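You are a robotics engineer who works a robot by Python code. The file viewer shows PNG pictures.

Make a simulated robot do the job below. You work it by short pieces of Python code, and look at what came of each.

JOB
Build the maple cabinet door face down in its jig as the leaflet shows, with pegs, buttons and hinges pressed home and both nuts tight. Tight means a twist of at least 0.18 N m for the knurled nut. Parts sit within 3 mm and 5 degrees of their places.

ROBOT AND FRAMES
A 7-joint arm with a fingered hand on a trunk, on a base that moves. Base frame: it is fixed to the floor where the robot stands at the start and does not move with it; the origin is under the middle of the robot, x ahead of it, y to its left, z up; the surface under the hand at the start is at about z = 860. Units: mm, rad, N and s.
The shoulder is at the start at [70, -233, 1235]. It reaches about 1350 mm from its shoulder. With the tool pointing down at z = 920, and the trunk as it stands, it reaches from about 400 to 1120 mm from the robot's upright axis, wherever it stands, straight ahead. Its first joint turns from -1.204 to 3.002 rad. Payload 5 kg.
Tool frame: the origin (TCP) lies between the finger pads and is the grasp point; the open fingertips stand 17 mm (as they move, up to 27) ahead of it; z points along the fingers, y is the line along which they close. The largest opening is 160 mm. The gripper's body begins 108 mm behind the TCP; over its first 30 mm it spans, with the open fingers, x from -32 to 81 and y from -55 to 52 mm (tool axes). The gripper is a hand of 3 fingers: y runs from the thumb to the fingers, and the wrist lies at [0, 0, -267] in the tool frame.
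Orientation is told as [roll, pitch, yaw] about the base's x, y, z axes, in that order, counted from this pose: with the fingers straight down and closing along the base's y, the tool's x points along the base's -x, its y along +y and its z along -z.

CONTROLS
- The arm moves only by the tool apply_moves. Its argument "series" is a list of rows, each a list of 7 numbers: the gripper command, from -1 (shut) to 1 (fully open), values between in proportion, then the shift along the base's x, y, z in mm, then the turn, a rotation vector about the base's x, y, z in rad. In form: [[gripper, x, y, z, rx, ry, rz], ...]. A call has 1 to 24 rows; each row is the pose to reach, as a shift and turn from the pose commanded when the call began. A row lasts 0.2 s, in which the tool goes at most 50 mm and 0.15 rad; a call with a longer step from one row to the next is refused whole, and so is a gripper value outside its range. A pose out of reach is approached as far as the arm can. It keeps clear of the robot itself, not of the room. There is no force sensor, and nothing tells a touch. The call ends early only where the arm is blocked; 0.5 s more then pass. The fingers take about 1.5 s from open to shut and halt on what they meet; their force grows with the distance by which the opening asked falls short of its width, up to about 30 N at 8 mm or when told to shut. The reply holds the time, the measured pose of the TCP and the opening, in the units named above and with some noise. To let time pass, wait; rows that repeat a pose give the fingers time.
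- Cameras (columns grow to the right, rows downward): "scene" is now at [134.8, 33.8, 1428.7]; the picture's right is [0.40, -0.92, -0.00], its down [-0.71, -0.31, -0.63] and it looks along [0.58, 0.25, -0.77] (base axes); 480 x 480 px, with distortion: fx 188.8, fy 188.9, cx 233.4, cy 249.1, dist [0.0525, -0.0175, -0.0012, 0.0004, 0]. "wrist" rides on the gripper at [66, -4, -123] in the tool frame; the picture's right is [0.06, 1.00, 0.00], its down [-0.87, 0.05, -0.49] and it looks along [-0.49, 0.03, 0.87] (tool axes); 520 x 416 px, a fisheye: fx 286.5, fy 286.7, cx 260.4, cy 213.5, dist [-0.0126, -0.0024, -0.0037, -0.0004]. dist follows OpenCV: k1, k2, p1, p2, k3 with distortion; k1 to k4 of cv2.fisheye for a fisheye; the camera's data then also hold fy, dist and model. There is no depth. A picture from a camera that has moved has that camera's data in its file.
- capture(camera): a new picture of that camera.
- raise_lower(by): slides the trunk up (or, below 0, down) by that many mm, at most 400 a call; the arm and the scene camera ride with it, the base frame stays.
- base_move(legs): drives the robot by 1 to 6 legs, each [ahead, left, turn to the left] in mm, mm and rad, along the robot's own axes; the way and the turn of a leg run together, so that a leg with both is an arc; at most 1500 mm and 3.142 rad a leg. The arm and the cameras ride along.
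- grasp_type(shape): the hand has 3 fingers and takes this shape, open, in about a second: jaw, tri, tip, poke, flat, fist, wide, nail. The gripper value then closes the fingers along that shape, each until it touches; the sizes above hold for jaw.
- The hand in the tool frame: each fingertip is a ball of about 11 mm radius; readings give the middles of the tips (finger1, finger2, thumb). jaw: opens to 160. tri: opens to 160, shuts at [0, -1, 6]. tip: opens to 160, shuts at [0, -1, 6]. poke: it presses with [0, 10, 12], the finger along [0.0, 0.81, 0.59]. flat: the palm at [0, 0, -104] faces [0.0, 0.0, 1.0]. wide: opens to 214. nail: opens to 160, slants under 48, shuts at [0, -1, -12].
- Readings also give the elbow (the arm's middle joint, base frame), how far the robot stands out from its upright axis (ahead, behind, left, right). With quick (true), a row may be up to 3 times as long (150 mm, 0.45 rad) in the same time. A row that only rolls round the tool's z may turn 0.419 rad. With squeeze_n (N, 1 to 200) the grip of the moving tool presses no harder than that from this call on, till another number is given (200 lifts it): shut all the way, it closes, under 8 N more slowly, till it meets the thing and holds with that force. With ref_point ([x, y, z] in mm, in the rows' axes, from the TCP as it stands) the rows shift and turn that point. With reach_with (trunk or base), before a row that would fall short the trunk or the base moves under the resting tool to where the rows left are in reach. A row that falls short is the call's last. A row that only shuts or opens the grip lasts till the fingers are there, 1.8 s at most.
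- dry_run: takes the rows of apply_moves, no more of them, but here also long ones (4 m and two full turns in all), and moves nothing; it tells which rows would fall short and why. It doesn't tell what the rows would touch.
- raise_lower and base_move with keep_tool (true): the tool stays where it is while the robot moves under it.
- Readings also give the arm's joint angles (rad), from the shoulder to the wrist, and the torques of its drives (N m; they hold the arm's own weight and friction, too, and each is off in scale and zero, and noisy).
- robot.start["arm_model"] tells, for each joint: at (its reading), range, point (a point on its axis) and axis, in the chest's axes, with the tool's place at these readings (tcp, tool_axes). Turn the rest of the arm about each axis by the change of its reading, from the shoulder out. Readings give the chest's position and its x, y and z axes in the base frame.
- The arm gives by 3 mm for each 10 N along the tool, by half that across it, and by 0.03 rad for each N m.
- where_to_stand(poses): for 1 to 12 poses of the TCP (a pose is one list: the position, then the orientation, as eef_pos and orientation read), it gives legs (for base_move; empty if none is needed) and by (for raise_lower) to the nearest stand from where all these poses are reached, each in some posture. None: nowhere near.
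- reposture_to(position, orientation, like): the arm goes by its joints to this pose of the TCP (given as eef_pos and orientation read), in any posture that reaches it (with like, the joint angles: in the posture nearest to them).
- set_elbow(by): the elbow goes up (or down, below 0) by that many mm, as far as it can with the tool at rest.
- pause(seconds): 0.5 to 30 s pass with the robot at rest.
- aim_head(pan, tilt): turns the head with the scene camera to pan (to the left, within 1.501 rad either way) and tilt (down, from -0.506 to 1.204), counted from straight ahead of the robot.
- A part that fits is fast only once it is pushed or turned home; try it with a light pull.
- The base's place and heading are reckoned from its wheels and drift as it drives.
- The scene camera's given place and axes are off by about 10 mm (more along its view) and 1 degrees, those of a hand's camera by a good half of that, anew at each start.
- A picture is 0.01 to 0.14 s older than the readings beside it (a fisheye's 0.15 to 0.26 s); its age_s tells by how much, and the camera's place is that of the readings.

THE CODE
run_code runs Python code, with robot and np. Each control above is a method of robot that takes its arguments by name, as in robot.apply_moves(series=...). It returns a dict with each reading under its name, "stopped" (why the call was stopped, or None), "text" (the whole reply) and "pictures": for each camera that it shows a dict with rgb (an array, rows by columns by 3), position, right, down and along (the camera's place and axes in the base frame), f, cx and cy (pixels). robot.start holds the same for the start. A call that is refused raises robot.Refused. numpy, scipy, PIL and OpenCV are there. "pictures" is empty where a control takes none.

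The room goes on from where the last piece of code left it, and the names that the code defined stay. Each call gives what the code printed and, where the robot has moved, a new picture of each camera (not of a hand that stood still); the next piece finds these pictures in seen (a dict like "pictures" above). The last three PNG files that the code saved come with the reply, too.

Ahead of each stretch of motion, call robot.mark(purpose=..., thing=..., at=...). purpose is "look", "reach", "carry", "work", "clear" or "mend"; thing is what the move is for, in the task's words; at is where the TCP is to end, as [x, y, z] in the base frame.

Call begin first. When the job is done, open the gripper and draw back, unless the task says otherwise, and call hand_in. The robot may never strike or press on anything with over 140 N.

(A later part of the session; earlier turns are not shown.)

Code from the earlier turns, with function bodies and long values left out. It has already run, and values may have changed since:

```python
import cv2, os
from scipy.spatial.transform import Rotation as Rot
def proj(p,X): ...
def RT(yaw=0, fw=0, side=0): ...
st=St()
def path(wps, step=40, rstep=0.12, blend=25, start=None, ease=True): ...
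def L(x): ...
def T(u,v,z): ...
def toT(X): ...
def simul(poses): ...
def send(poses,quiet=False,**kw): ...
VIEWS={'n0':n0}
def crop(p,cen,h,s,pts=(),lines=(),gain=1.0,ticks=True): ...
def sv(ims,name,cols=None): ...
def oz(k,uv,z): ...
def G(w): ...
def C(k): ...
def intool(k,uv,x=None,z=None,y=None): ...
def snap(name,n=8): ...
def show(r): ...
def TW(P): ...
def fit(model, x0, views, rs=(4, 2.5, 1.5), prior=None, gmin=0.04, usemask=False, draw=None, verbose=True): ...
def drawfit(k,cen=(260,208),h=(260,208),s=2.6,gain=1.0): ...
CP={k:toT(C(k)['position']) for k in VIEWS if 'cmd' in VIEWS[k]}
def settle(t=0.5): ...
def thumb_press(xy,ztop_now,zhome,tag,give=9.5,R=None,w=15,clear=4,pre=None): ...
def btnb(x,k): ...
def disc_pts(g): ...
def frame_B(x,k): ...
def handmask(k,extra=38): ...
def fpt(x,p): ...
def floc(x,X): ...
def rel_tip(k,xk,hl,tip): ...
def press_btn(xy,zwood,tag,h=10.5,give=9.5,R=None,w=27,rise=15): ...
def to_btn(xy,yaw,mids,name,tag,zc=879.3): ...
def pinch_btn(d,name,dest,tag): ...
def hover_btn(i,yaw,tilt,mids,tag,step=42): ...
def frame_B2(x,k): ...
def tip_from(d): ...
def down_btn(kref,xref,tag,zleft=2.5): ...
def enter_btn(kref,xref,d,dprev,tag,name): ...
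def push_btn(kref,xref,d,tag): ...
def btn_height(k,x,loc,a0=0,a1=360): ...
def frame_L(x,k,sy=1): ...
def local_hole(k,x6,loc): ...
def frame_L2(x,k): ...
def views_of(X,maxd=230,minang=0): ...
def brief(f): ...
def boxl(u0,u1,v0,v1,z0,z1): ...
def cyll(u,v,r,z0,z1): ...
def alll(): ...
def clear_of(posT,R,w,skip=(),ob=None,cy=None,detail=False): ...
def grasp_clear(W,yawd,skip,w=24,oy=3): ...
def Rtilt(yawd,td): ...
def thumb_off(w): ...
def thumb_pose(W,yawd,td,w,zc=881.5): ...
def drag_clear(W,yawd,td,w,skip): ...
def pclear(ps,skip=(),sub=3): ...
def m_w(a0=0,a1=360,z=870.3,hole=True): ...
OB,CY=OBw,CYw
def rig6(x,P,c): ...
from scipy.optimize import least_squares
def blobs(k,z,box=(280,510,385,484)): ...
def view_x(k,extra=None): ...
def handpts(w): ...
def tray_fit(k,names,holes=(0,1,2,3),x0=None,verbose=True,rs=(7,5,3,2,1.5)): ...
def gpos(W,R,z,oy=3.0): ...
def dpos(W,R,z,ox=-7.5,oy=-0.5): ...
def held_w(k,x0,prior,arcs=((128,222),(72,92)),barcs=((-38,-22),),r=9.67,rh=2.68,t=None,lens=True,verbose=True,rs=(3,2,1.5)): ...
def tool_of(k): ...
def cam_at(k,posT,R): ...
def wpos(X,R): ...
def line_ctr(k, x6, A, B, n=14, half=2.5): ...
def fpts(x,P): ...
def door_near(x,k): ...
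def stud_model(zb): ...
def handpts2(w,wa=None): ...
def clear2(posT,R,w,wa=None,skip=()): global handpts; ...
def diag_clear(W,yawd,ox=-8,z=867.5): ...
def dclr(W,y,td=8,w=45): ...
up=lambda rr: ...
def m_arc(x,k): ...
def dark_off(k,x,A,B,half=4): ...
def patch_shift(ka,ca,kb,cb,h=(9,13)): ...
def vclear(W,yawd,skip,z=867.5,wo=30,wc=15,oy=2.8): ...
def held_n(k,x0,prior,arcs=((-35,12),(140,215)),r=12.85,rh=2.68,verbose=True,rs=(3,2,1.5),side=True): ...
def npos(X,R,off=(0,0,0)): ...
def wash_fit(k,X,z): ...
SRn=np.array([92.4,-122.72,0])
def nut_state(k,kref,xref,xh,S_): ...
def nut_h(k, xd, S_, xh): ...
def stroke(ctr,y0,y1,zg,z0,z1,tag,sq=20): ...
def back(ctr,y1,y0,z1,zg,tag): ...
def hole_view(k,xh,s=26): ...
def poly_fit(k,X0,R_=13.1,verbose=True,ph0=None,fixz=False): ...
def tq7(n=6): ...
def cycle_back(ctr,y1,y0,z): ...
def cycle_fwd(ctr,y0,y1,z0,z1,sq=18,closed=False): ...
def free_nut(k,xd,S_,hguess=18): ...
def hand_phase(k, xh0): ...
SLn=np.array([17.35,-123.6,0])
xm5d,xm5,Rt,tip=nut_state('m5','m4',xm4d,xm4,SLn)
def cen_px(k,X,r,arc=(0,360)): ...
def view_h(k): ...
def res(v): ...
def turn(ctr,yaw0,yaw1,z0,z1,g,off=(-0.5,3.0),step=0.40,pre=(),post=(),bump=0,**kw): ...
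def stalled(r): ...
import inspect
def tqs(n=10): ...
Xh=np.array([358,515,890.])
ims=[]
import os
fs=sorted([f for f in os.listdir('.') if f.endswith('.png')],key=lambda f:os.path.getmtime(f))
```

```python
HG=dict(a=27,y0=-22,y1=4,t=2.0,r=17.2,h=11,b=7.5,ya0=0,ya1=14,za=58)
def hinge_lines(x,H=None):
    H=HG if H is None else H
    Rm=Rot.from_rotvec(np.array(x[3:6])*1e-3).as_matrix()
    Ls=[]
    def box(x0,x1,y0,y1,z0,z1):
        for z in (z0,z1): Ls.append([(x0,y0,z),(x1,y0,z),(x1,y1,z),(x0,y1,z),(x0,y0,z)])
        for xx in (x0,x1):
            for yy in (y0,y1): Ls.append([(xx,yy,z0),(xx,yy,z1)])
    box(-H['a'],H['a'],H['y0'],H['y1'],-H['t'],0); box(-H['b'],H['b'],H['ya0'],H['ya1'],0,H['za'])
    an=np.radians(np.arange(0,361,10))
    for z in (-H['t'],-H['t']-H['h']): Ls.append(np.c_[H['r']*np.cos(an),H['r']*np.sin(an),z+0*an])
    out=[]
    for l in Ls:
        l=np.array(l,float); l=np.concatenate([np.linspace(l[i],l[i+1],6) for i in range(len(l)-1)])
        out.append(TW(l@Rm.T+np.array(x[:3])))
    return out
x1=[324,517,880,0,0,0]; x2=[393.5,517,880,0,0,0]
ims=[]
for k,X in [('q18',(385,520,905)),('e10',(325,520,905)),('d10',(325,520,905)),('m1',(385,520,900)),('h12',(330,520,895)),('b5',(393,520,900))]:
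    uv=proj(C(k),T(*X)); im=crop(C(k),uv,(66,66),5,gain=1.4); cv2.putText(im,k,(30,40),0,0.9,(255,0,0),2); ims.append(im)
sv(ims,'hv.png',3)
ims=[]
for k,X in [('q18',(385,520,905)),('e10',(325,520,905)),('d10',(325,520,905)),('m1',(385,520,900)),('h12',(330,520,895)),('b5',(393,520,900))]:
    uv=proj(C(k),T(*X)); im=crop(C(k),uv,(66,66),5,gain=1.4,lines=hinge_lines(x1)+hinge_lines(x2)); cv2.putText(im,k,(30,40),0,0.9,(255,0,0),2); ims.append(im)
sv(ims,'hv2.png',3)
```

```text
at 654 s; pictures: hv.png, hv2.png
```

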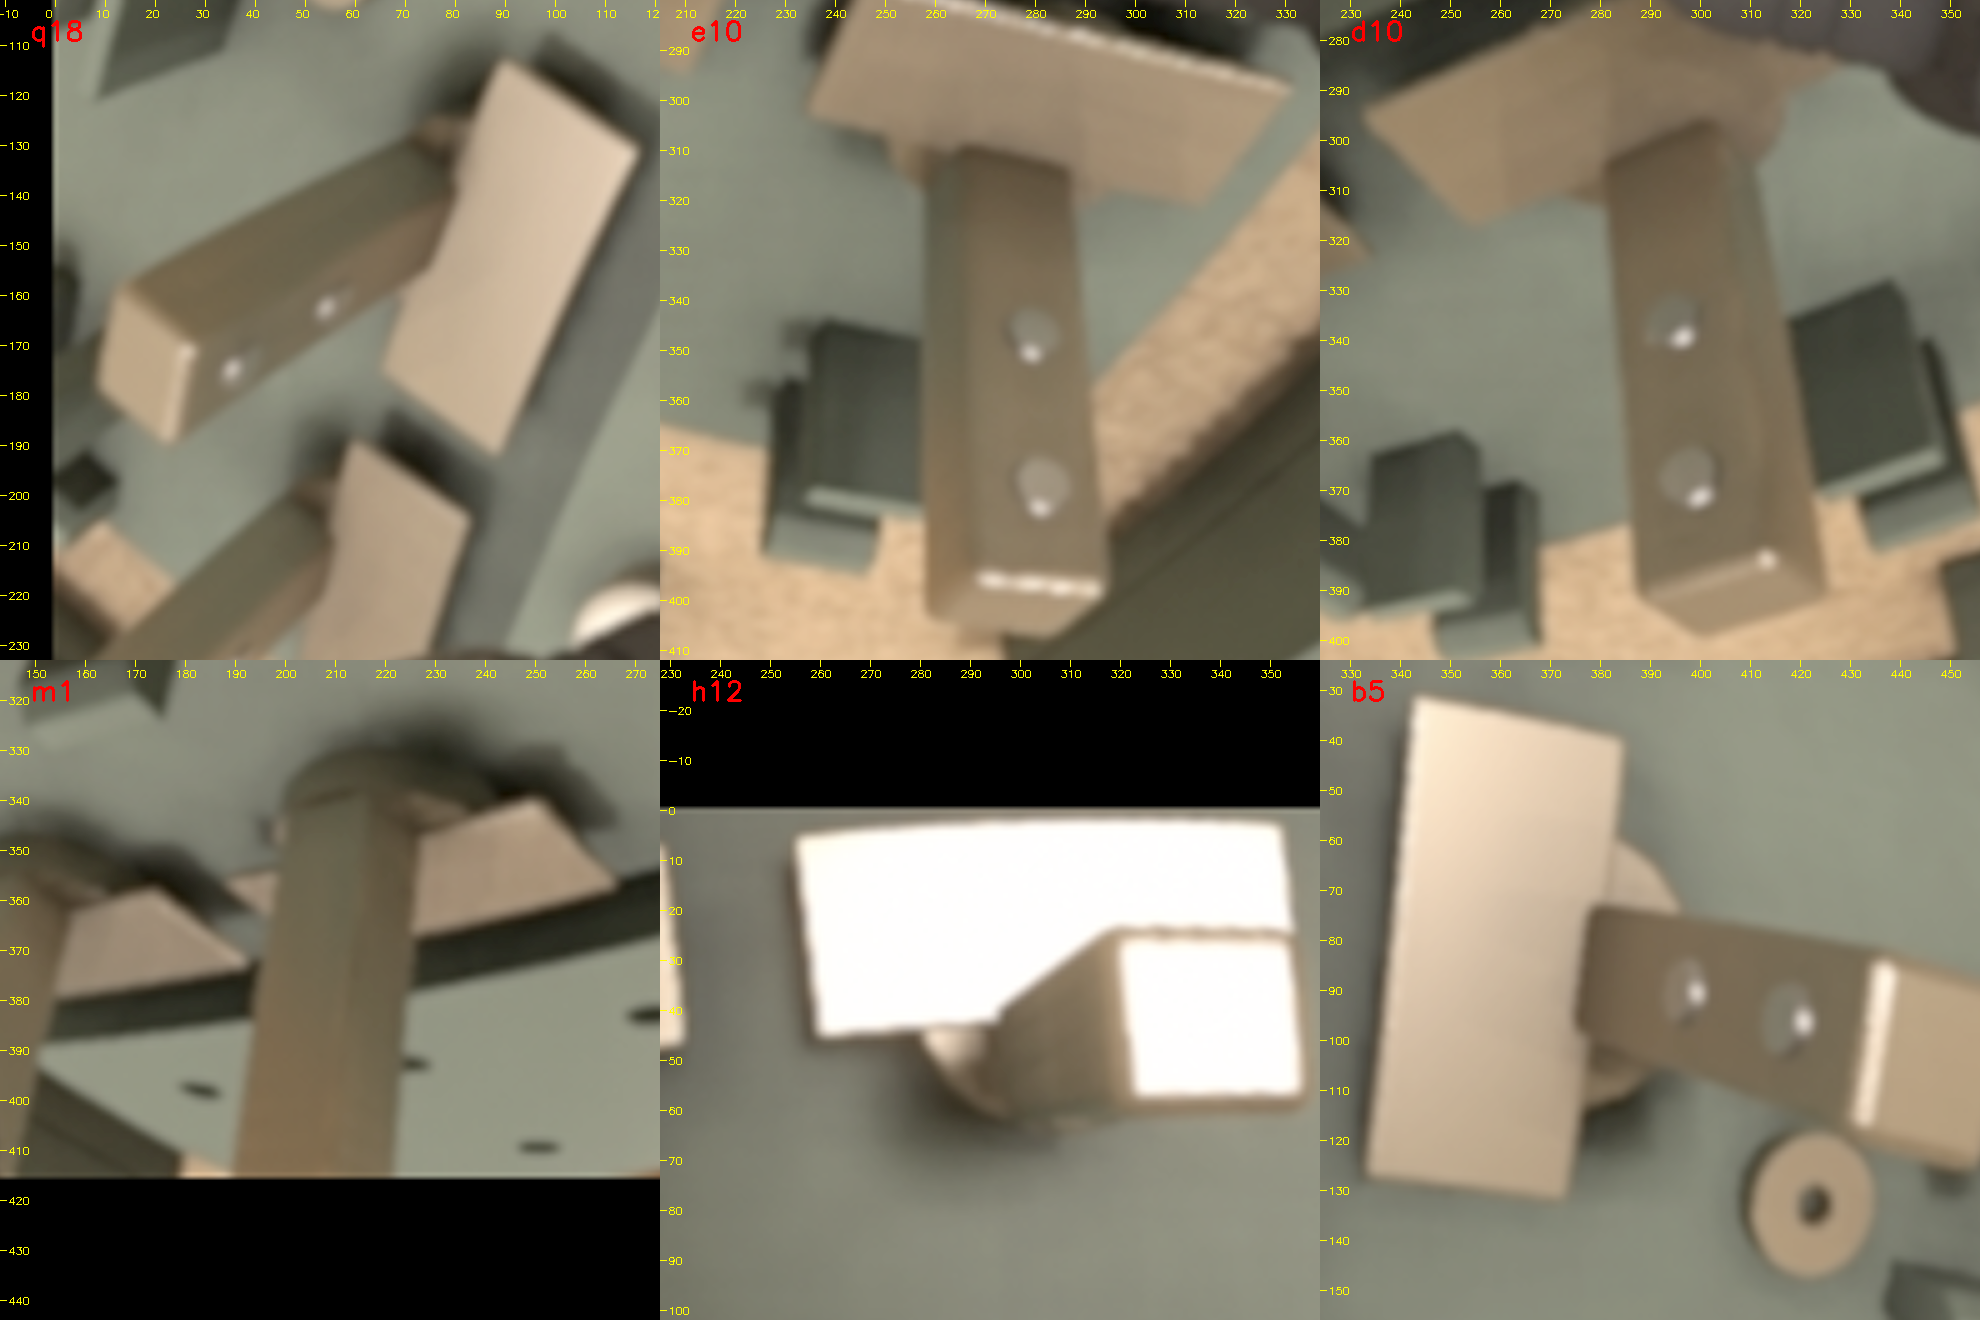

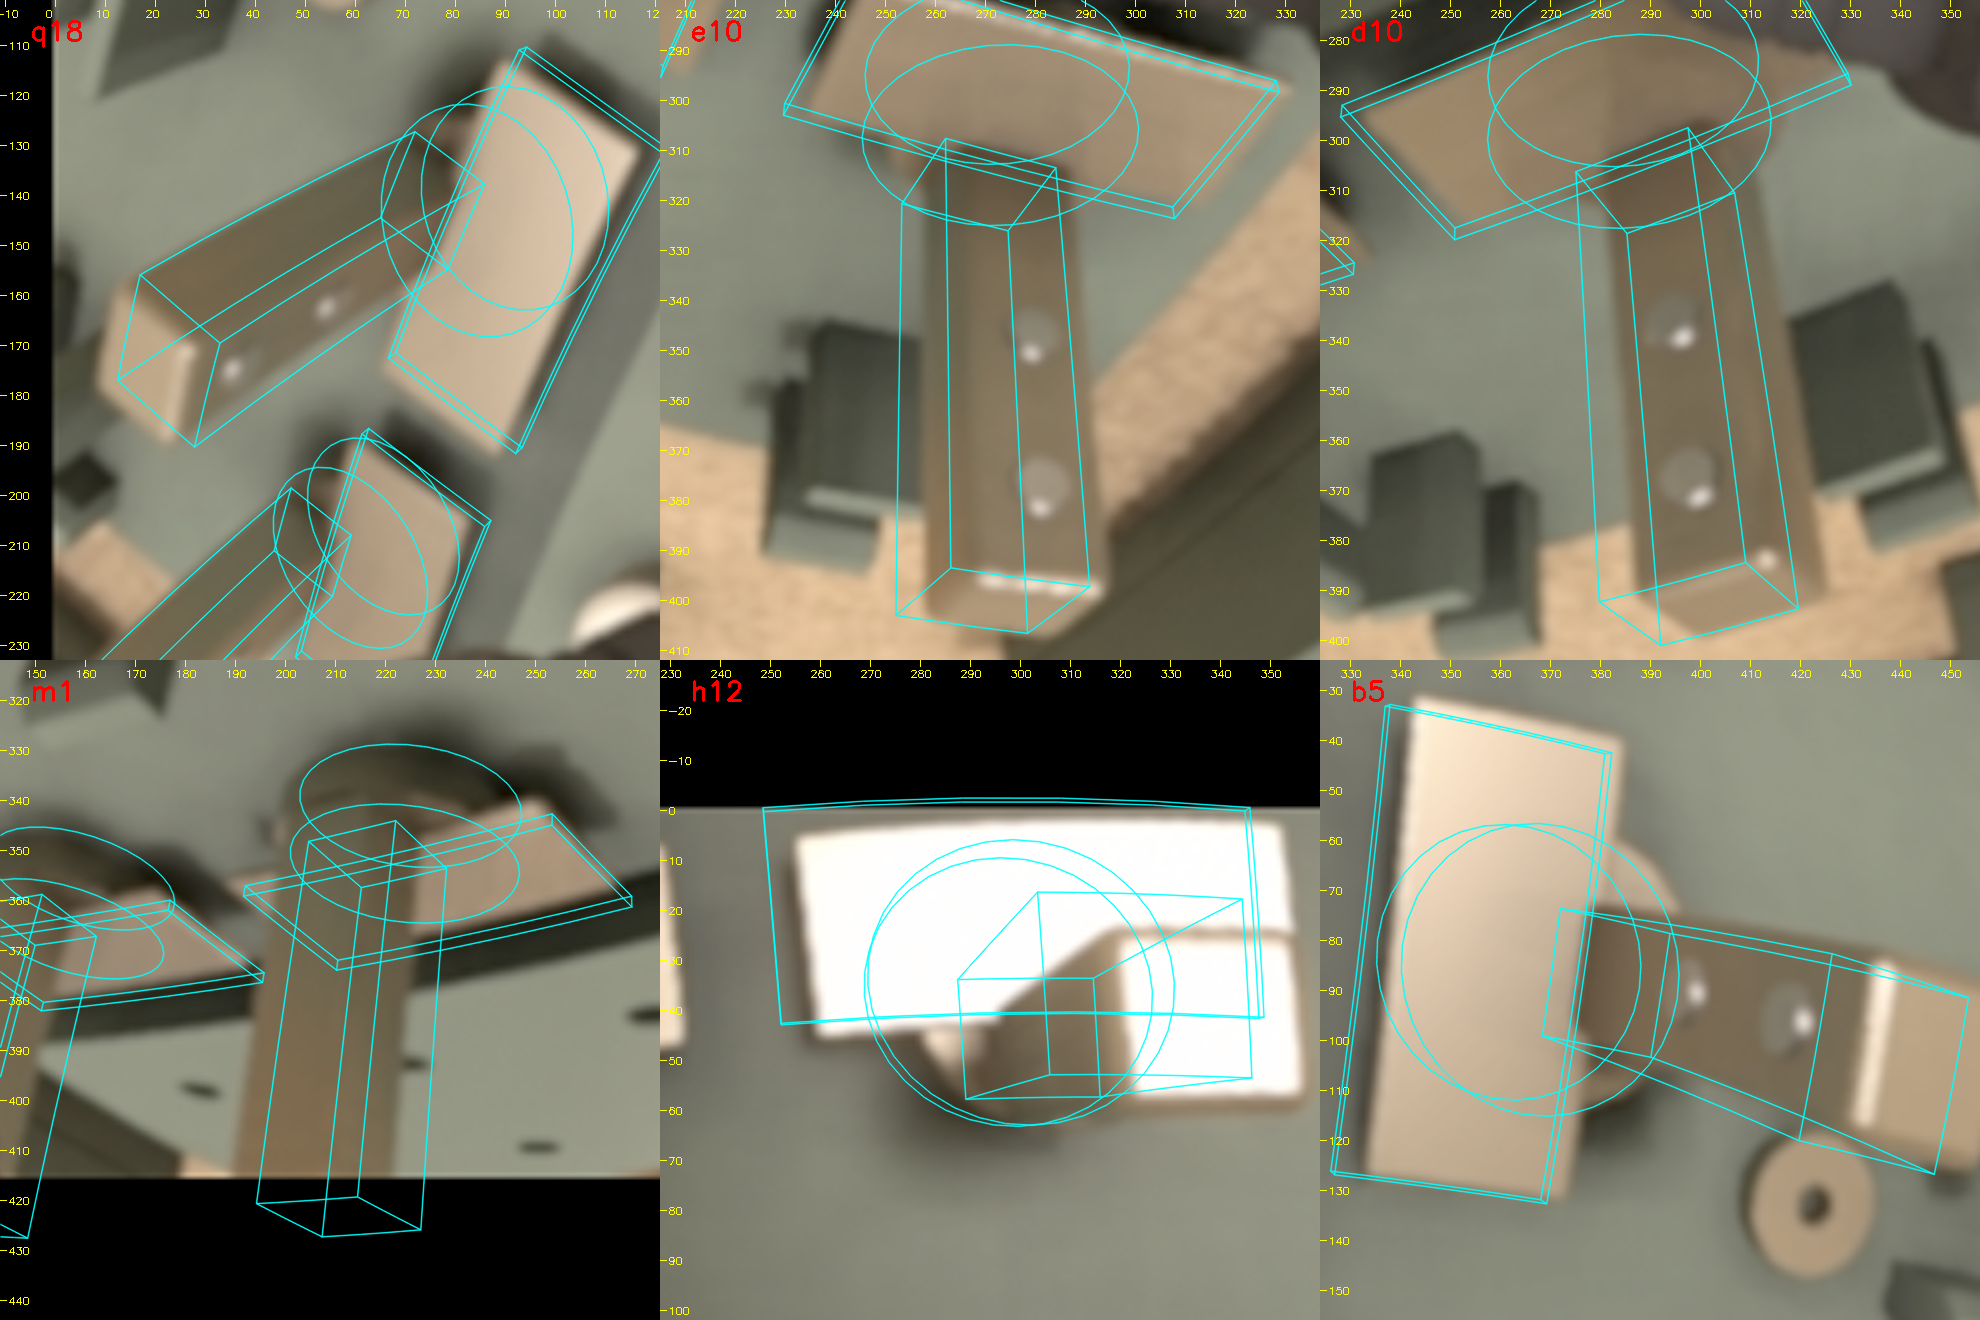

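```python
HK=['a','y0','y1','t','r','h','b','ya0','ya1','za']
def hinge_edges(H,camL,parts='pca',dens=2.5):
    # visible edge samples (as index recipe) in hinge coordinates
    E=[]
    if 'p' in parts:
        E+= [('s',lambda H:(-H['a'],H['y0'],0),lambda H:(H['a'],H['y0'],0),'pn'),('s',lambda H:(-H['a'],H['y1'],0),lambda H:(H['a'],H['y1'],0),'pf')]
        for s in (1,-1): E.append(('s',lambda H,s=s:(s*H['a'],H['y0'],0),lambda H,s=s:(s*H['a'],H['y1'],0),'pe'))
    if 'a' in parts:
        cs=[(1,'ya0'),(1,'ya1'),(-1,'ya1'),(-1,'ya0')]
        fv=[camL[0]>H['b'],camL[1]>H['ya1'],camL[0]<-H['b'],camL[1]<H['ya0']]   # faces between corner i and i+1
        for i,(s,y) in enumerate(cs):
            if fv[i]!=fv[i-1]: E.append(('s',lambda H,s=s,y=y:(s*H['b'],H[y],2),lambda H,s=s,y=y:(s*H['b'],H[y],H['za']),'av'))
            s2,y2=cs[(i+1)%4]
            if not fv[i]: E.append(('s',lambda H,s=s,y=y:(s*H['b'],H[y],H['za']),lambda H,s=s2,y=y2:(s*H['b'],H[y],H['za']),'at'))
        if fv[3]: E.append(('s',lambda H:(-H['b'],H['ya0'],0),lambda H:(H['b'],H['ya0'],0),'ab'))
    rec=[]
    for _,A,B,nm in E:
        n=max(3,int(np.linalg.norm(np.array(A(H))-B(H))/dens))
        for t in np.linspace(.1,.9,n): rec.append(('s',A,B,t,nm))
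    if 'c' in parts:
        for a in np.radians(np.arange(0,360,6)):
            d=np.array([np.cos(a),np.sin(a)]); facing=(camL[:2]-d*H['r'])@d
            if facing>8: rec.append(('c',a,1,0,'cb'))
            if facing<-3 or facing>25: rec.append(('c',a,0,0,'ct'))
    return rec
def hinge_pts(H,rec):
    P=[];Tn=[]
    for q in rec:
        if q[0]=='s':
            A=np.array(q[1](H),float);B=np.array(q[2](H),float); P.append(A+(B-A)*q[3]); Tn.append((B-A)/np.linalg.norm(B-A))
        else:
            a=q[1]; P.append([H['r']*np.cos(a),H['r']*np.sin(a),-H['t']-H['h']*q[2]]); Tn.append([-np.sin(a),np.cos(a),0])
    return np.array(P),np.array(Tn)
def raybox(P,cam,lo,hi):
    d=cam-P
    with np.errstate(divide='ignore',invalid='ignore'):
        t0=(np.array(lo)-P)/d; t1=(np.array(hi)-P)/d
    tn=np.minimum(t0,t1).max(1); tf=np.maximum(t0,t1).min(1)
    return (tn<tf)&(tf>0.004)
def hinge_vis(H,rec,camL,m=0.7):
    P,_=hinge_pts(H,rec); nm=np.array([q[4] for q in rec]); isarm=np.array([n[0]=='a' for n in nm]); ispl=np.array([n[0]=='p' for n in nm])
    oc=raybox(P,camL,(-H['b']-m,H['ya0']-m,0.2),(H['b']+m,H['ya1']+m,H['za']+m))&~isarm
    oc|=raybox(P,camL,(-H['a']-m,H['y0']-m,-H['t']),(H['a']+m,H['y1']+m,0))&~isarm&~ispl
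    return [q for q,o in zip(rec,oc) if not o]
def hpose(x,P,Tn):
    Rm=Rot.from_rotvec(np.array(x[3:6])*1e-3).as_matrix(); return P@Rm.T+np.array(x[:3]),Tn@Rm.T
# hand-picked corners
PK={('q18',2):[((1,'y1',0),(89.6,112.6)),((1,'y0',0),(117,131.4)),((-1,'y0',0),(88.6,192.2)),((-1,'y1',0),(65.4,175.2)),((1,'ya1',1),(12.8,158.4)),((1,'ya0',1),(27.4,170.8)),((-1,'ya0',1),(23.2,190.2)),((-1,'ya1',1),(8.2,178.2))],
('q18',1):[((1,'y1',0),(59.8,188.8)),((1,'y0',0),(83.2,204.4))],
('e10',1):[((-1,'y0',0),(331.4,298)),((-1,'y1',0),(314,321.4)),((1,'y1',0),(234.6,302)),((1,'ya0',2),(265.2,309.2)),((-1,'ya0',2),(287,314)),((1,'ya0',1),(268.8,395.4)),((-1,'ya0',1),(294,398.4)),((-1,'ya1',1),(283,407.8)),((1,'ya1',1),(258.2,403.6))],
('d10',1):[((1,'y0',0),(232.6,295)),((1,'y1',0),(255.6,318)),((1,'ya0',2),(281,304.4)),((-1,'ya0',2),(302,295.8)),((-1,'ya0',1),(314,383.8)),((-1,'ya1',1),(325.6,391.2)),((1,'ya1',1),(299,399.6)),((1,'ya0',1),(287.2,391))],
('m1',2):[((1,'y1',0),(250.6,339.4)),((1,'y0',0),(266.6,357)),((-1,'y1',0),(188.4,356.4))],
('m1',1):[((1,'y1',0),(174,357.4)),((1,'y0',0),(192.6,372.6))],
('h12',1):[((1,'y0',0),(255,5.2)),((-1,'y0',0),(352.2,2.6)),((1,'y1',0),(259.4,45.2)),((-1,'ya1',1),(356.6,59.4)),((1,'ya0',1),(318.4,23.6)),((1,'ya1',1),(321,59.8))],
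('b5',2):[((-1,'y0',0),(343.2,31.2)),((-1,'y1',0),(384.6,40)),((1,'y0',0),(333.4,126.6)),((1,'y1',0),(373.2,131.4)),((-1,'ya0',2),(378.6,72.8)),((1,'ya0',2),(375.2,98.4)),((-1,'ya0',1),(436,83.4)),((1,'ya0',1),(431.6,118))]}
VS=['q18','e10','d10','m1','h12','b5']
def corner(H,c):
    s,y,kz=c
    return np.array([s*(H['a'] if kz==0 else H['b']),H[y],H['za'] if kz==1 else 0.])
def unp(z):
    H=dict(zip(HK,z[:10])); xs={1:np.array([z[10],z[11],z[14],0,0,z[15]]),2:np.array([z[12],z[13],z[14],0,0,z[16]])}
    return H,xs,{k:z[17+6*i:23+6*i] for i,k in enumerate(VS)}
cT=np.array([360,517,890.])
def vmove(o,P): return (P-cT)@Rot.from_rotvec(o[3:]*1e-3).as_matrix().T+cT+o[:3]
z0=np.r_[[HG[k] for k in HK],324,517,393.5,517,880,0,0,np.zeros(36)]; pr=np.r_[3,3,3,1,0.3,2,2,3,3,4,4,4,4,4,2,50,50,np.tile([1.5,1.5,1.5,6,6,6],6)]
cams={k:C(k) for k in VS}
def res0(z):
    H,xs,of=unp(z); o=[]
    for (k,i),l in PK.items():
        P=np.array([corner(H,c) for c,_ in l]); P=hpose(xs[i],P,P)[0]; o.append(((proj(cams[k],TW(vmove(of[k],P)))-np.array([u for _,u in l]))/0.5).ravel())
    return np.r_[np.concatenate(o),(z-z0)/pr]
s=least_squares(res0,z0,loss='soft_l1'); zH=s.x; H,xs,of=unp(zH); print({k:round(v,2) for k,v in H.items()},xs); print(of); print(np.abs(res0(zH)[:-len(z0)]).mean()*.5)
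```

```text
{'a': np.float64(27.61), 'y0': np.float64(-21.35), 'y1': np.float64(3.25), 't': np.float64(2.0), 'r': np.float64(17.2), 'h': np.float64(11.0), 'b': np.float64(7.09), 'ya0': np.float64(1.38), 'ya1': np.float64(15.02), 'za': np.float64(59.58)} {1: array([321.28, 518.66, 878.  ,   0.  ,   0.  ,  35.89]), 2: array([391.03, 519.51, 878.  ,   0.  ,   0.  ,  17.41])}
{'q18': array([-1.44,  0.09, -0.27,  0.33,  2.17,  1.02]), 'e10': array([-0.91, -0.63, -0.38, -1.66,  1.11, -1.15]), 'd10': array([ 0.52,  0.03, -0.77,  2.7 ,  2.63,  2.37]), 'm1': array([ 1.32,  0.92, -0.04, -2.28,  0.67, -0.93]), 'h12': array([-1.8 , -0.27, -0.26,  3.29, -1.3 , -1.36]), 'b5': array([ 1.07,  0.5 ,  0.98, -2.09,  0.3 ,  0.87])}
0.32072640263503654
at 654 s; pictures: none, as the robot has not moved
```

```python
VI={'q18':[2],'e10':[1,2],'d10':[1],'m1':[2,1],'h12':[1,2],'b5':[2]}
def camloc(k,x,o=None):
    c=toT(C(k)['position']); c=c if o is None else c-o[:3]
    return Rot.from_rotvec(np.array(x[3:6])*1e-3).as_matrix().T@(c-np.array(x[:3]))
z1=zH.copy(); z1[1]+=0
for it in range(2):
    H,xs,of=unp(z1)
    REC={(k,i):hinge_vis(H,hinge_edges(H,camloc(k,xs[i],of[k])),camloc(k,xs[i],of[k])) for k in VS for i in VI[k]}
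    def mH(z,k):
        H,xs,of=unp(z); Ps=[];Ts=[]
        for i in VI[k]:
            P,Tn=hpose(xs[i],*hinge_pts(H,REC[k,i])); Ps.append(vmove(of[k],P)); Ts.append(Tn)
        P=np.concatenate(Ps); return P,np.concatenate(Ts),np.zeros(len(P))
    pr2=pr.copy(); pr2[3]=0.6; pr2[4]=0.15; pr2[5]=1
    z1=fit(mH,z1,VS,rs=(2.5,1.5) if it==0 else (1.2,),prior=pr2,gmin=0.025,verbose=(it==1))
H,xs,of=unp(z1); print({k:round(float(v),2) for k,v in H.items()},xs); print(of)
ims=[]
for k,X in [('q18',(385,520,905)),('e10',(325,520,905)),('d10',(325,520,905)),('m1',(385,520,900)),('h12',(330,520,895)),('b5',(393,520,900))]:
    uv=proj(C(k),T(*X)); ims.append(drawfit(k,uv,(66,66),5,gain=1.4))
sv(ims,'hv2.png',3)
```

```text
fit [ 27.64 -21.47   3.31   1.8   16.61  12.88   7.51   1.16  14.94  59.87 321.13 518.72 390.87 519.12 878.06  26.84  22.5   -2.21   1.24  -1.45  -2.31   5.38  -1.28  -0.08  -0.75  -0.59   7.06   4.71
  15.47   0.13  -1.45   0.4   17.49 -15.11  -1.22   0.94   0.34  -0.48 -22.95   7.09  -1.85  -1.53   0.36   0.05  -0.71  -1.41   5.97   1.38   0.74   1.22  -2.22  -3.8   -6.91] sd [0.12 0.13 0.09 0.08 0.09 0.16 0.04 0.09 0.11 0.27 0.69 0.64 0.6  0.63 0.81 3.2  2.94 0.77 0.64 0.65 2.44 2.78 3.71 0.61 0.72 0.6  2.69 1.18 2.96 0.79 0.72 0.6  3.43 1.78 3.88 0.76 0.99 0.64 3.17
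 1.93 3.14 0.64 0.64 0.62 1.19 1.34 2.76 0.61 0.63 0.63 2.92 1.37 3.44] n 962 med px 0.22
{'a': 27.64, 'y0': -21.47, 'y1': 3.31, 't': 1.8, 'r': 16.61, 'h': 12.88, 'b': 7.51, 'ya0': 1.16, 'ya1': 14.94, 'za': 59.87} {1: array([321.13, 518.72, 878.06,   0.  ,   0.  ,  26.84]), 2: array([390.87, 519.12, 878.06,   0.  ,   0.  ,  22.5 ])}
{'q18': array([-2.21,  1.24, -1.45, -2.31,  5.38, -1.28]), 'e10': array([-0.08, -0.75, -0.59,  7.06,  4.71, 15.47]), 'd10': array([  0.13,  -1.45,   0.4 ,  17.49, -15.11,  -1.22]), 'm1': array([  0.94,   0.34,  -0.48, -22.95,   7.09,  -1.85]), 'h12': array([-1.53,  0.36,  0.05, -0.71, -1.41,  5.97]), 'b5': array([ 1.38,  0.74,  1.22, -2.22, -3.8 , -6.91])}
at 654 s; pictures: hv2.png
```

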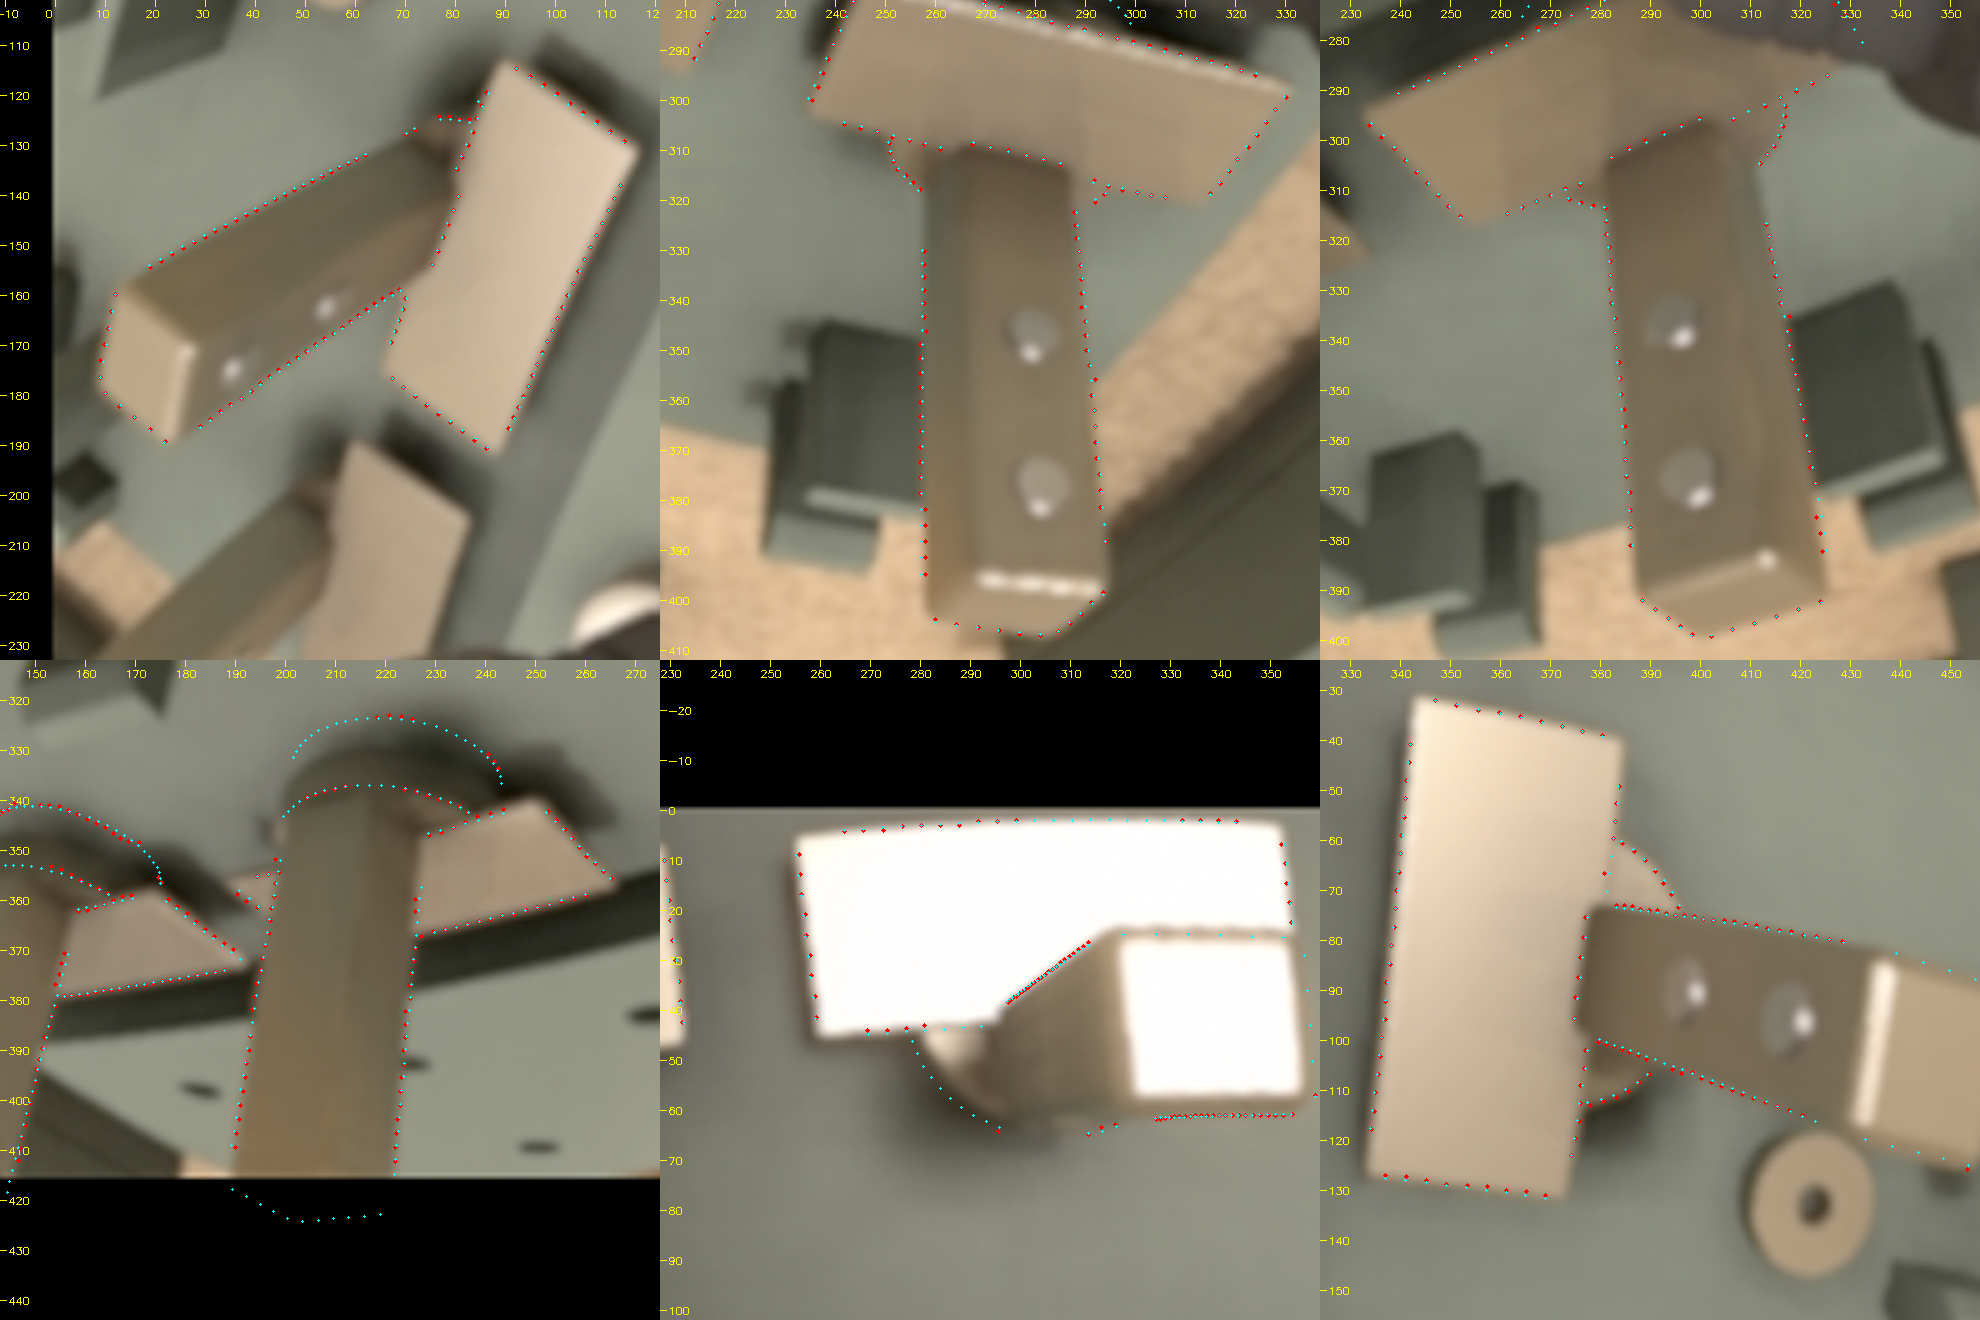

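```python
HG=dict(a=27.6,y0=-21.45,y1=3.3,t=1.8,r=16.9,h=9.0,b=7.5,ya0=1.15,ya1=14.95,za=59.9)
xh1=np.array([321.5,518.7,878.3,0,0,26.]); xh2=np.array([391.2,519.1,878.3,0,0,22.])
p0=toT(st.p)
robot.mark(purpose='clear',thing='left knurled nut',at=L(T(p0[0]+14,p0[1]+4,980)))
R0_=st.R
ps=[(st.p.copy(),R0_,G(30)),(T(p0[0],p0[1],p0[2]+8),R0_,G(30)),(T(p0[0],p0[1],p0[2]+22),R0_,G(30)),(T(p0[0]+4,p0[1]+1,p0[2]+37),RT(np.radians(44)),G(32)),(T(p0[0]+14,p0[1]+4,980),RT(np.radians(51)),G(36))]
send(ps,squeeze_n=200)
r=settle(); show(r); snap('g_n1'); CP['g_n1']=toT(C('g_n1')['position'])
Qb,Ob=tqs(3)
```

```text
t 656.0 cmd [ 62.07 426.15 980.  ] read-cmd [-3.1  0.5  1.5] fk-cmd [-4.1 -3.7 24.4] rot [-1. -2.  4.] w 35.0 elb 362.0 q [ 2.45  0.5  -1.98  2.2  -1.15  0.64  0.36] tq [36.16, -3.98, 13.74, -8.34, -0.14, 0.13, 0.19]
t 656.5 cmd [ 62.07 426.15 980.  ] read-cmd [-2.8  0.2  1.4] fk-cmd [-4.  -3.4 24.4] rot [ 0. -1.  1.] w 35.0 elb 362.0 q [ 2.45  0.5  -1.98  2.2  -1.15  0.63  0.36] tq [35.71, -4.77, 14.11, -8.88, -0.1, 0.19, 0.21]
g_n1 cam-cmd [-2.8   0.5   1.52] read-cmd [-2.78  0.24  1.4 ] fk-cmd [-4.04 -3.43 24.43] tips [[15.0, 28.4, -12.5], [-15.3, 28.3, -11.5], [0.9, -30.1, -12.6]] w 35.0
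q7 [0.19 0.22 0.21] mean [35.43 -4.47 14.09 -8.67 -0.03  0.24  0.21] sd [0.25 0.08 0.08 0.09 0.03 0.03 0.01]
yaw [1.23 1.23 1.23] 1.232 [[15.0, 28.4, -12.5], [-15.3, 28.3, -11.5], [0.9, -30.1, -12.6]] [2.45, 0.497, -1.983, 2.203, -1.15, 0.634, 0.365]
at 658 s; pictures: scene, wrist
```

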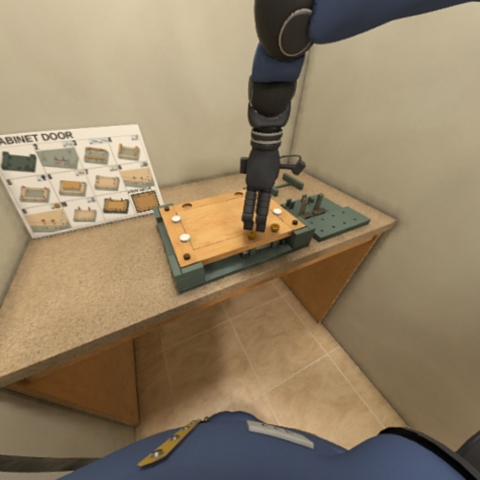

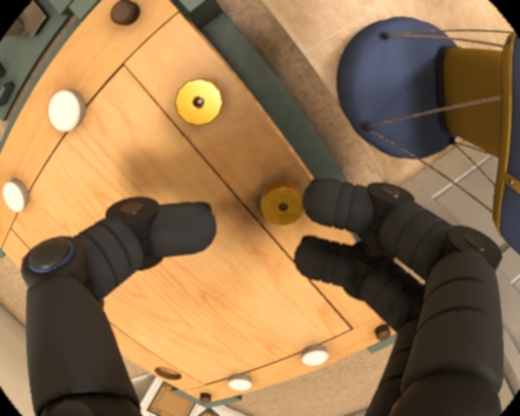

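```python
ims=[]
for k,S in [('nl5a',SRn),('nl5e',SRn),('nl5d',SRn),('nl5c',SRn),('g_n1',SRn),('g_n1',SLn)]:
    X=fpt(xm5d,S+[0,0,12]); uv=proj(C(k),T(*X)); im=crop(C(k),uv,(45,45),6,gain=1.3); cv2.putText(im,k,(30,40),0,0.9,(255,0,0),2); ims.append(im)
    X=poly_fit(k,oz(k,{'nl5a':(108,158),'nl5e':(124,124),'nl5d':(172,75),'nl5c':(245,48)}.get(k,(199,101) if S is SRn else (283,207)),949.0),verbose=False); print(k,X.round(2),floc(xm5d,X[:3]).round(2))
sv(ims,'nuts.png',3)
```

```text
nl5a [119.46 414.17 948.27   3.5 ] [  90.82 -131.24   14.94]
nl5e [120.27 420.05 948.28  15.13] [  91.72 -125.39   14.96]
nl5d [121.11 419.02 946.77  15.34] [  92.55 -126.42   13.44]
nl5c [121.23 417.21 942.99  14.86] [  92.63 -128.24    9.67]
g_n1 [121.04 424.41 939.84  18.88] [  92.56 -121.03    6.53]
g_n1 [ 43.52 421.57 948.28  27.54] [  15.01 -122.6    15.08]
at 658 s; pictures: nuts.png
```

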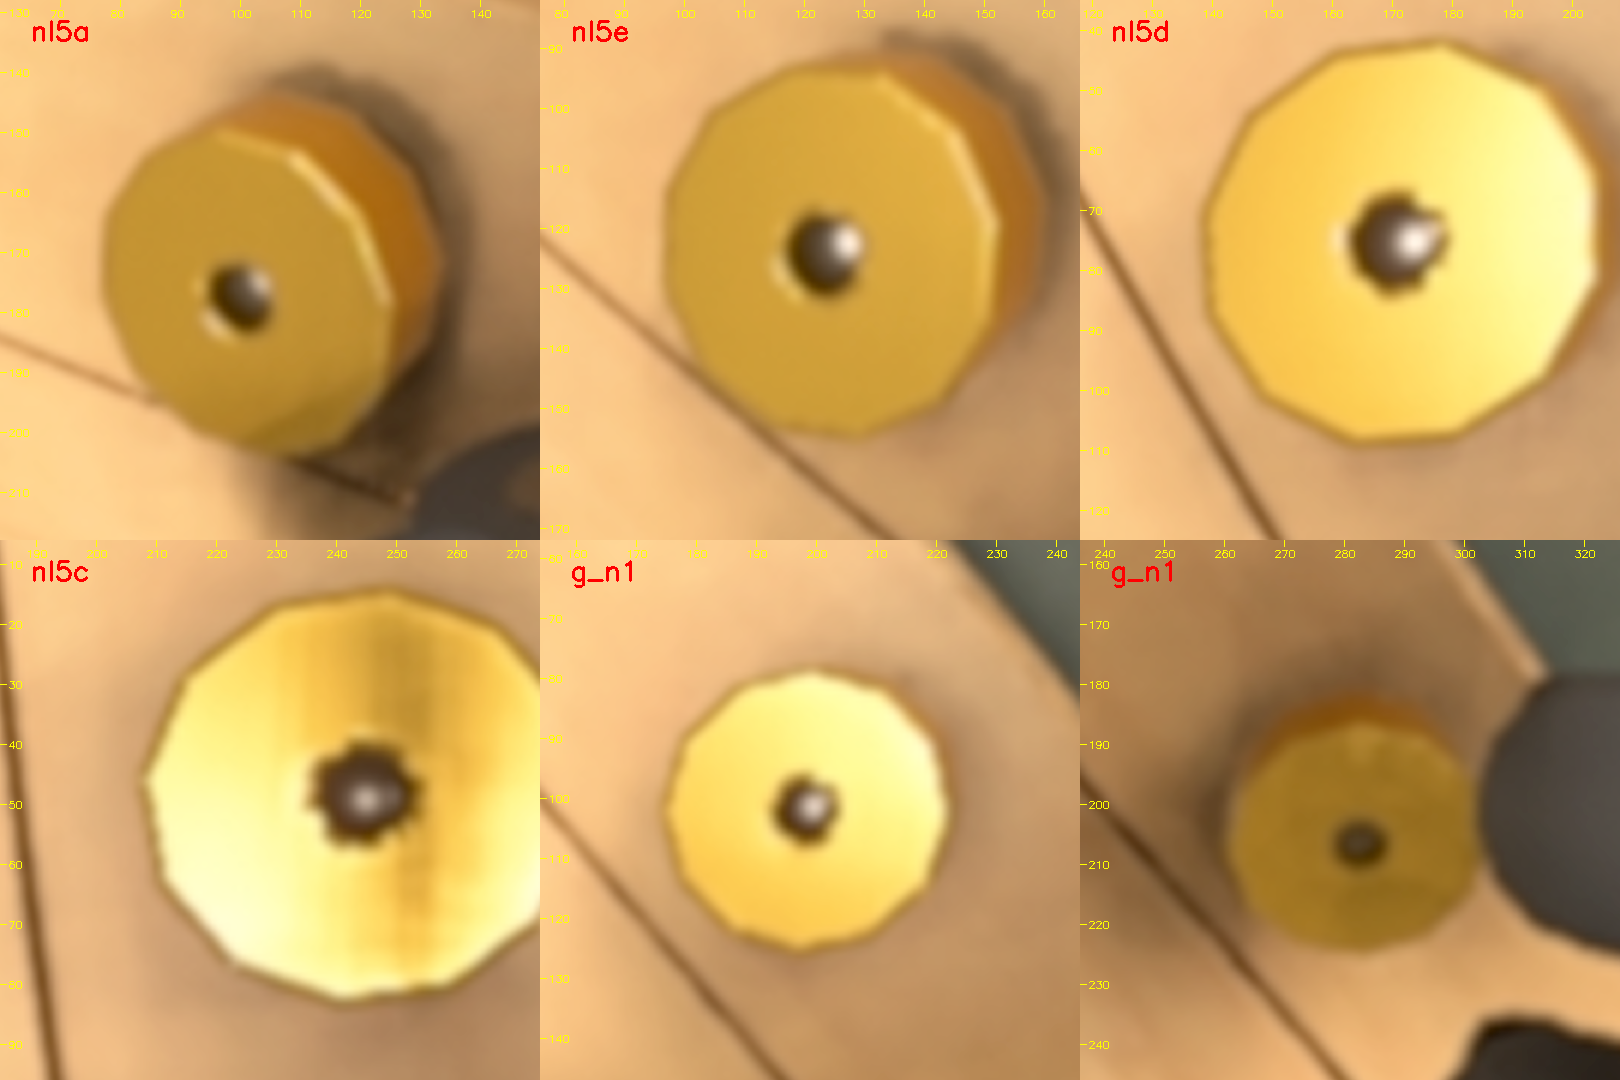

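```python
Rh=RT(np.radians(91.4))
tgt=np.array([321.3,528.3,961.])
robot.mark(purpose='reach',thing='first hinge',at=L(T(321.3,528.3,910)))
r=robot.grasp_type(shape='jaw'); st.last=r; st.g=1
ps=path([(T(130,455,994),RT(np.radians(66)),G(120)),(T(305,522,988),Rh,G(46)),(T(*tgt),Rh,G(44))],step=42,blend=25)
print(len(ps),simul(ps))
send(ps,squeeze_n=200); show(settle()); snap('i1'); CP['i1']=toT(C('i1')['position'])
sv([crop(C('i1'),(260,208),(260,208),2.6,gain=1.3,lines=hinge_lines(xh1)+hinge_lines(xh2))],'i1.png',1)
```

```text
9 (array([ 2.43,  0.58, -2.36,  1.79, -1.19,  0.62, -0.97]), np.float64(407.3739584488191), np.float64(0.0036786051856150673))
t 661.2 cmd [321.3 528.3 961. ] read-cmd [-1.   0.9  0.8] fk-cmd [-4.4 -1.5 25.6] rot [-1.  1.  1.] w 46.3 elb 404.0 q [ 2.44  0.57 -2.35  1.79 -1.19  0.62 -0.96] tq [42.88, -10.28, 16.09, -8.82, -0.01, 0.23, 0.24]
t 661.8 cmd [321.3 528.3 961. ] read-cmd [-0.7  1.   0.9] fk-cmd [-4.  -1.2 25.6] rot [ 1. -1. -1.] w 43.3 elb 402.0 q [ 2.44  0.57 -2.35  1.79 -1.19  0.62 -0.96] tq [43.6, -11.07, 15.86, -8.63, -0.16, 0.25, 0.17]
i1 cam-cmd [-2.97  2.19  0.36] read-cmd [-0.73  1.05  0.9 ] fk-cmd [-3.98 -1.21 25.58] tips [[14.9, 31.6, 6.2], [-14.7, 31.7, 5.5], [0.5, -33.7, 5.5]] w 43.3
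at 662 s; pictures: scene, wrist, i1.png
```

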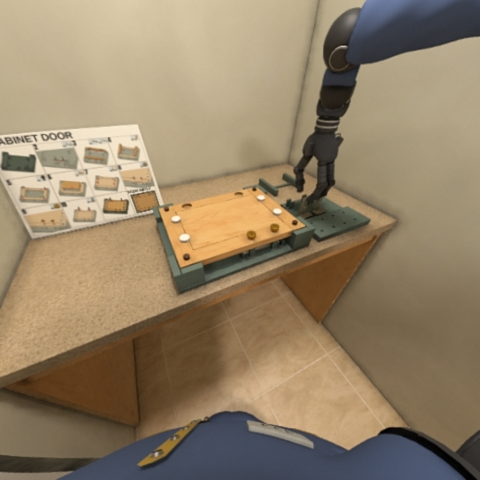

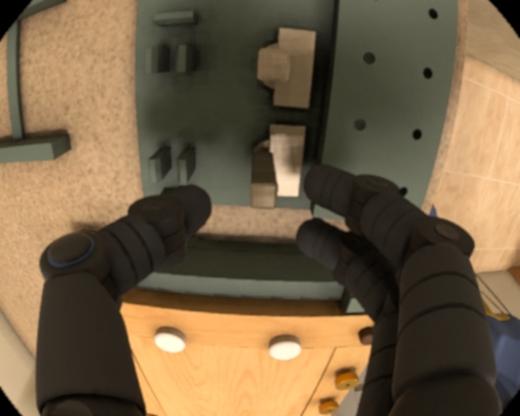

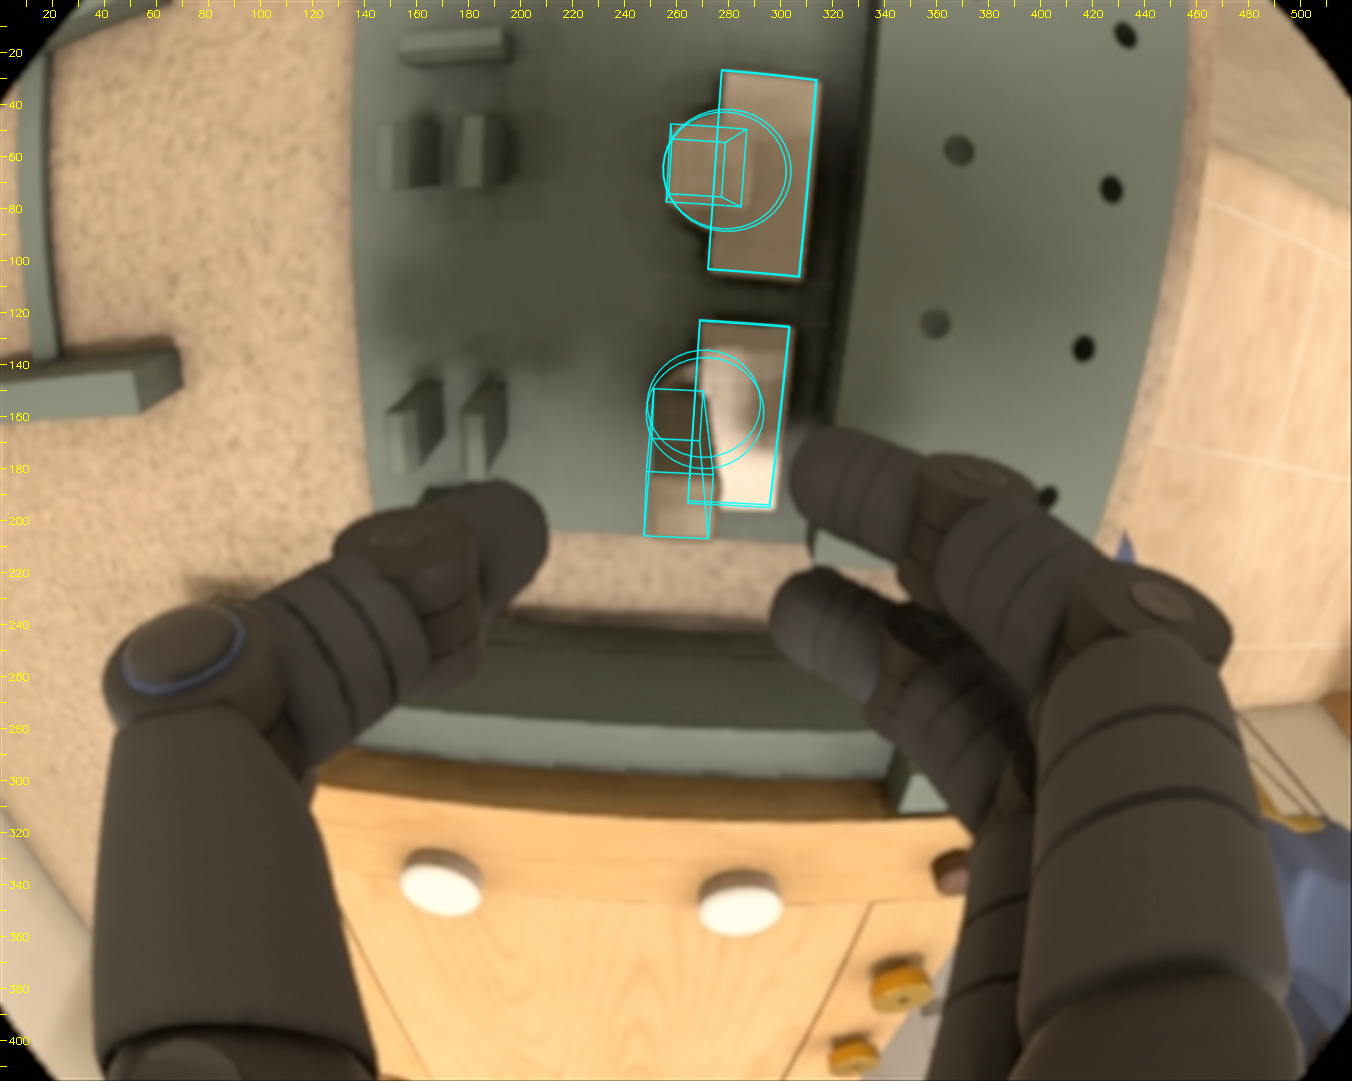

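```python
print(intool('i1',(155,207),x=13),intool('i1',(373,183),x=27),intool('i1',(70,250),x=16),intool('i1',(446,232),x=31))
def hfit(k,x0,prior=(4,4,3,10,10,60),parts='pca',rs=(4,2.5,1.5),mask=None,verbose=True,gmin=0.025):
    cl=camloc(k,x0); rec=hinge_vis(HG,hinge_edges(HG,cl,parts),cl); P0,T0=hinge_pts(HG,rec)
    if mask is not None:
        uv=proj(C(k),TW(hpose(x0,P0,T0)[0])); keep=mask(uv,rec); P0=P0[keep];T0=T0[keep]
    def m(x,kk):
        P,Tn=hpose(x,P0,T0); return P,Tn,np.zeros(len(P))
    return fit(m,x0,[k],rs=rs,prior=prior,gmin=gmin,verbose=verbose)
xa=hfit('i1',xh1,prior=(4,4,1.5,3,3,60)); im1=drawfit('i1',(275,165),(55,55),7,gain=1.5)
xb=hfit('i1',xh2,prior=(4,4,1.5,3,3,60)); im2=drawfit('i1',(285,68),(55,55),7,gain=1.5)
sv([im1,im2],'i1.png',2)
P0t,Rt=tool_of('i1')
print('arm centre top in tool',Rt.T@(hpose(xa,np.array([[0,8.05,60.]]),np.zeros((1,3)))[0][0]-P0t))
def ballfit(k,tips,rr=(10.6,10.6,11.7),arcs=((200,330),(200,330),(20,140))):
    P0t,Rt=tool_of(k); cam=toT(C(k)['position']); out=[]
    for c0,r_,(a0,a1) in zip(tips,rr,arcs):
        def m(x,kk):
            c=P0t+Rt@x; d=cam-c; D_=np.linalg.norm(d); d/=D_; ey=Rt[:,1]-d*(d@Rt[:,1]); ey/=np.linalg.norm(ey); ex=np.cross(ey,-d); ex*=np.sign(ex@Rt[:,0])
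            a=np.radians(np.linspace(a0,a1,16))[:,None]; rad=r_*np.sqrt(1-(r_/D_)**2)
            return c+d*r_**2/D_+rad*(np.cos(a)*ex+np.sin(a)*ey),-np.sin(a)*ex+np.cos(a)*ey,np.zeros(16)
        out.append(fit(m,c0,[k],rs=(6,3,1.5),prior=(4,4,0.05),gmin=0.015,verbose=False))
    return np.array(out)
print(ballfit('i1',np.array(VIEWS['i1']['read']['fingertips']),arcs=((240,370),(240,370),(-10,120))))
```

```text
[ 13.   -42.37 -20.47] [ 27.    45.8  -16.89] [ 16.   -61.29 -56.97] [ 31.    53.97 -59.49]
fit [321.99 517.91 881.69   3.     1.43  21.26] sd [0.14 0.07 0.36 1.52 2.07 3.49] n 112 med px 0.25
fit [390.55 518.49 880.59  -5.25   2.22  14.47] sd [0.05 0.06 0.35 1.59 1.94 2.76] n 76 med px 0.19
arm centre top in tool [ 0.55  2.53 19.29]
[[ 14.11  29.53   6.2 ]
 [-15.29  31.59   5.5 ]
 [ -0.6  -34.87   5.5 ]]
at 662 s; pictures: i1.png
```

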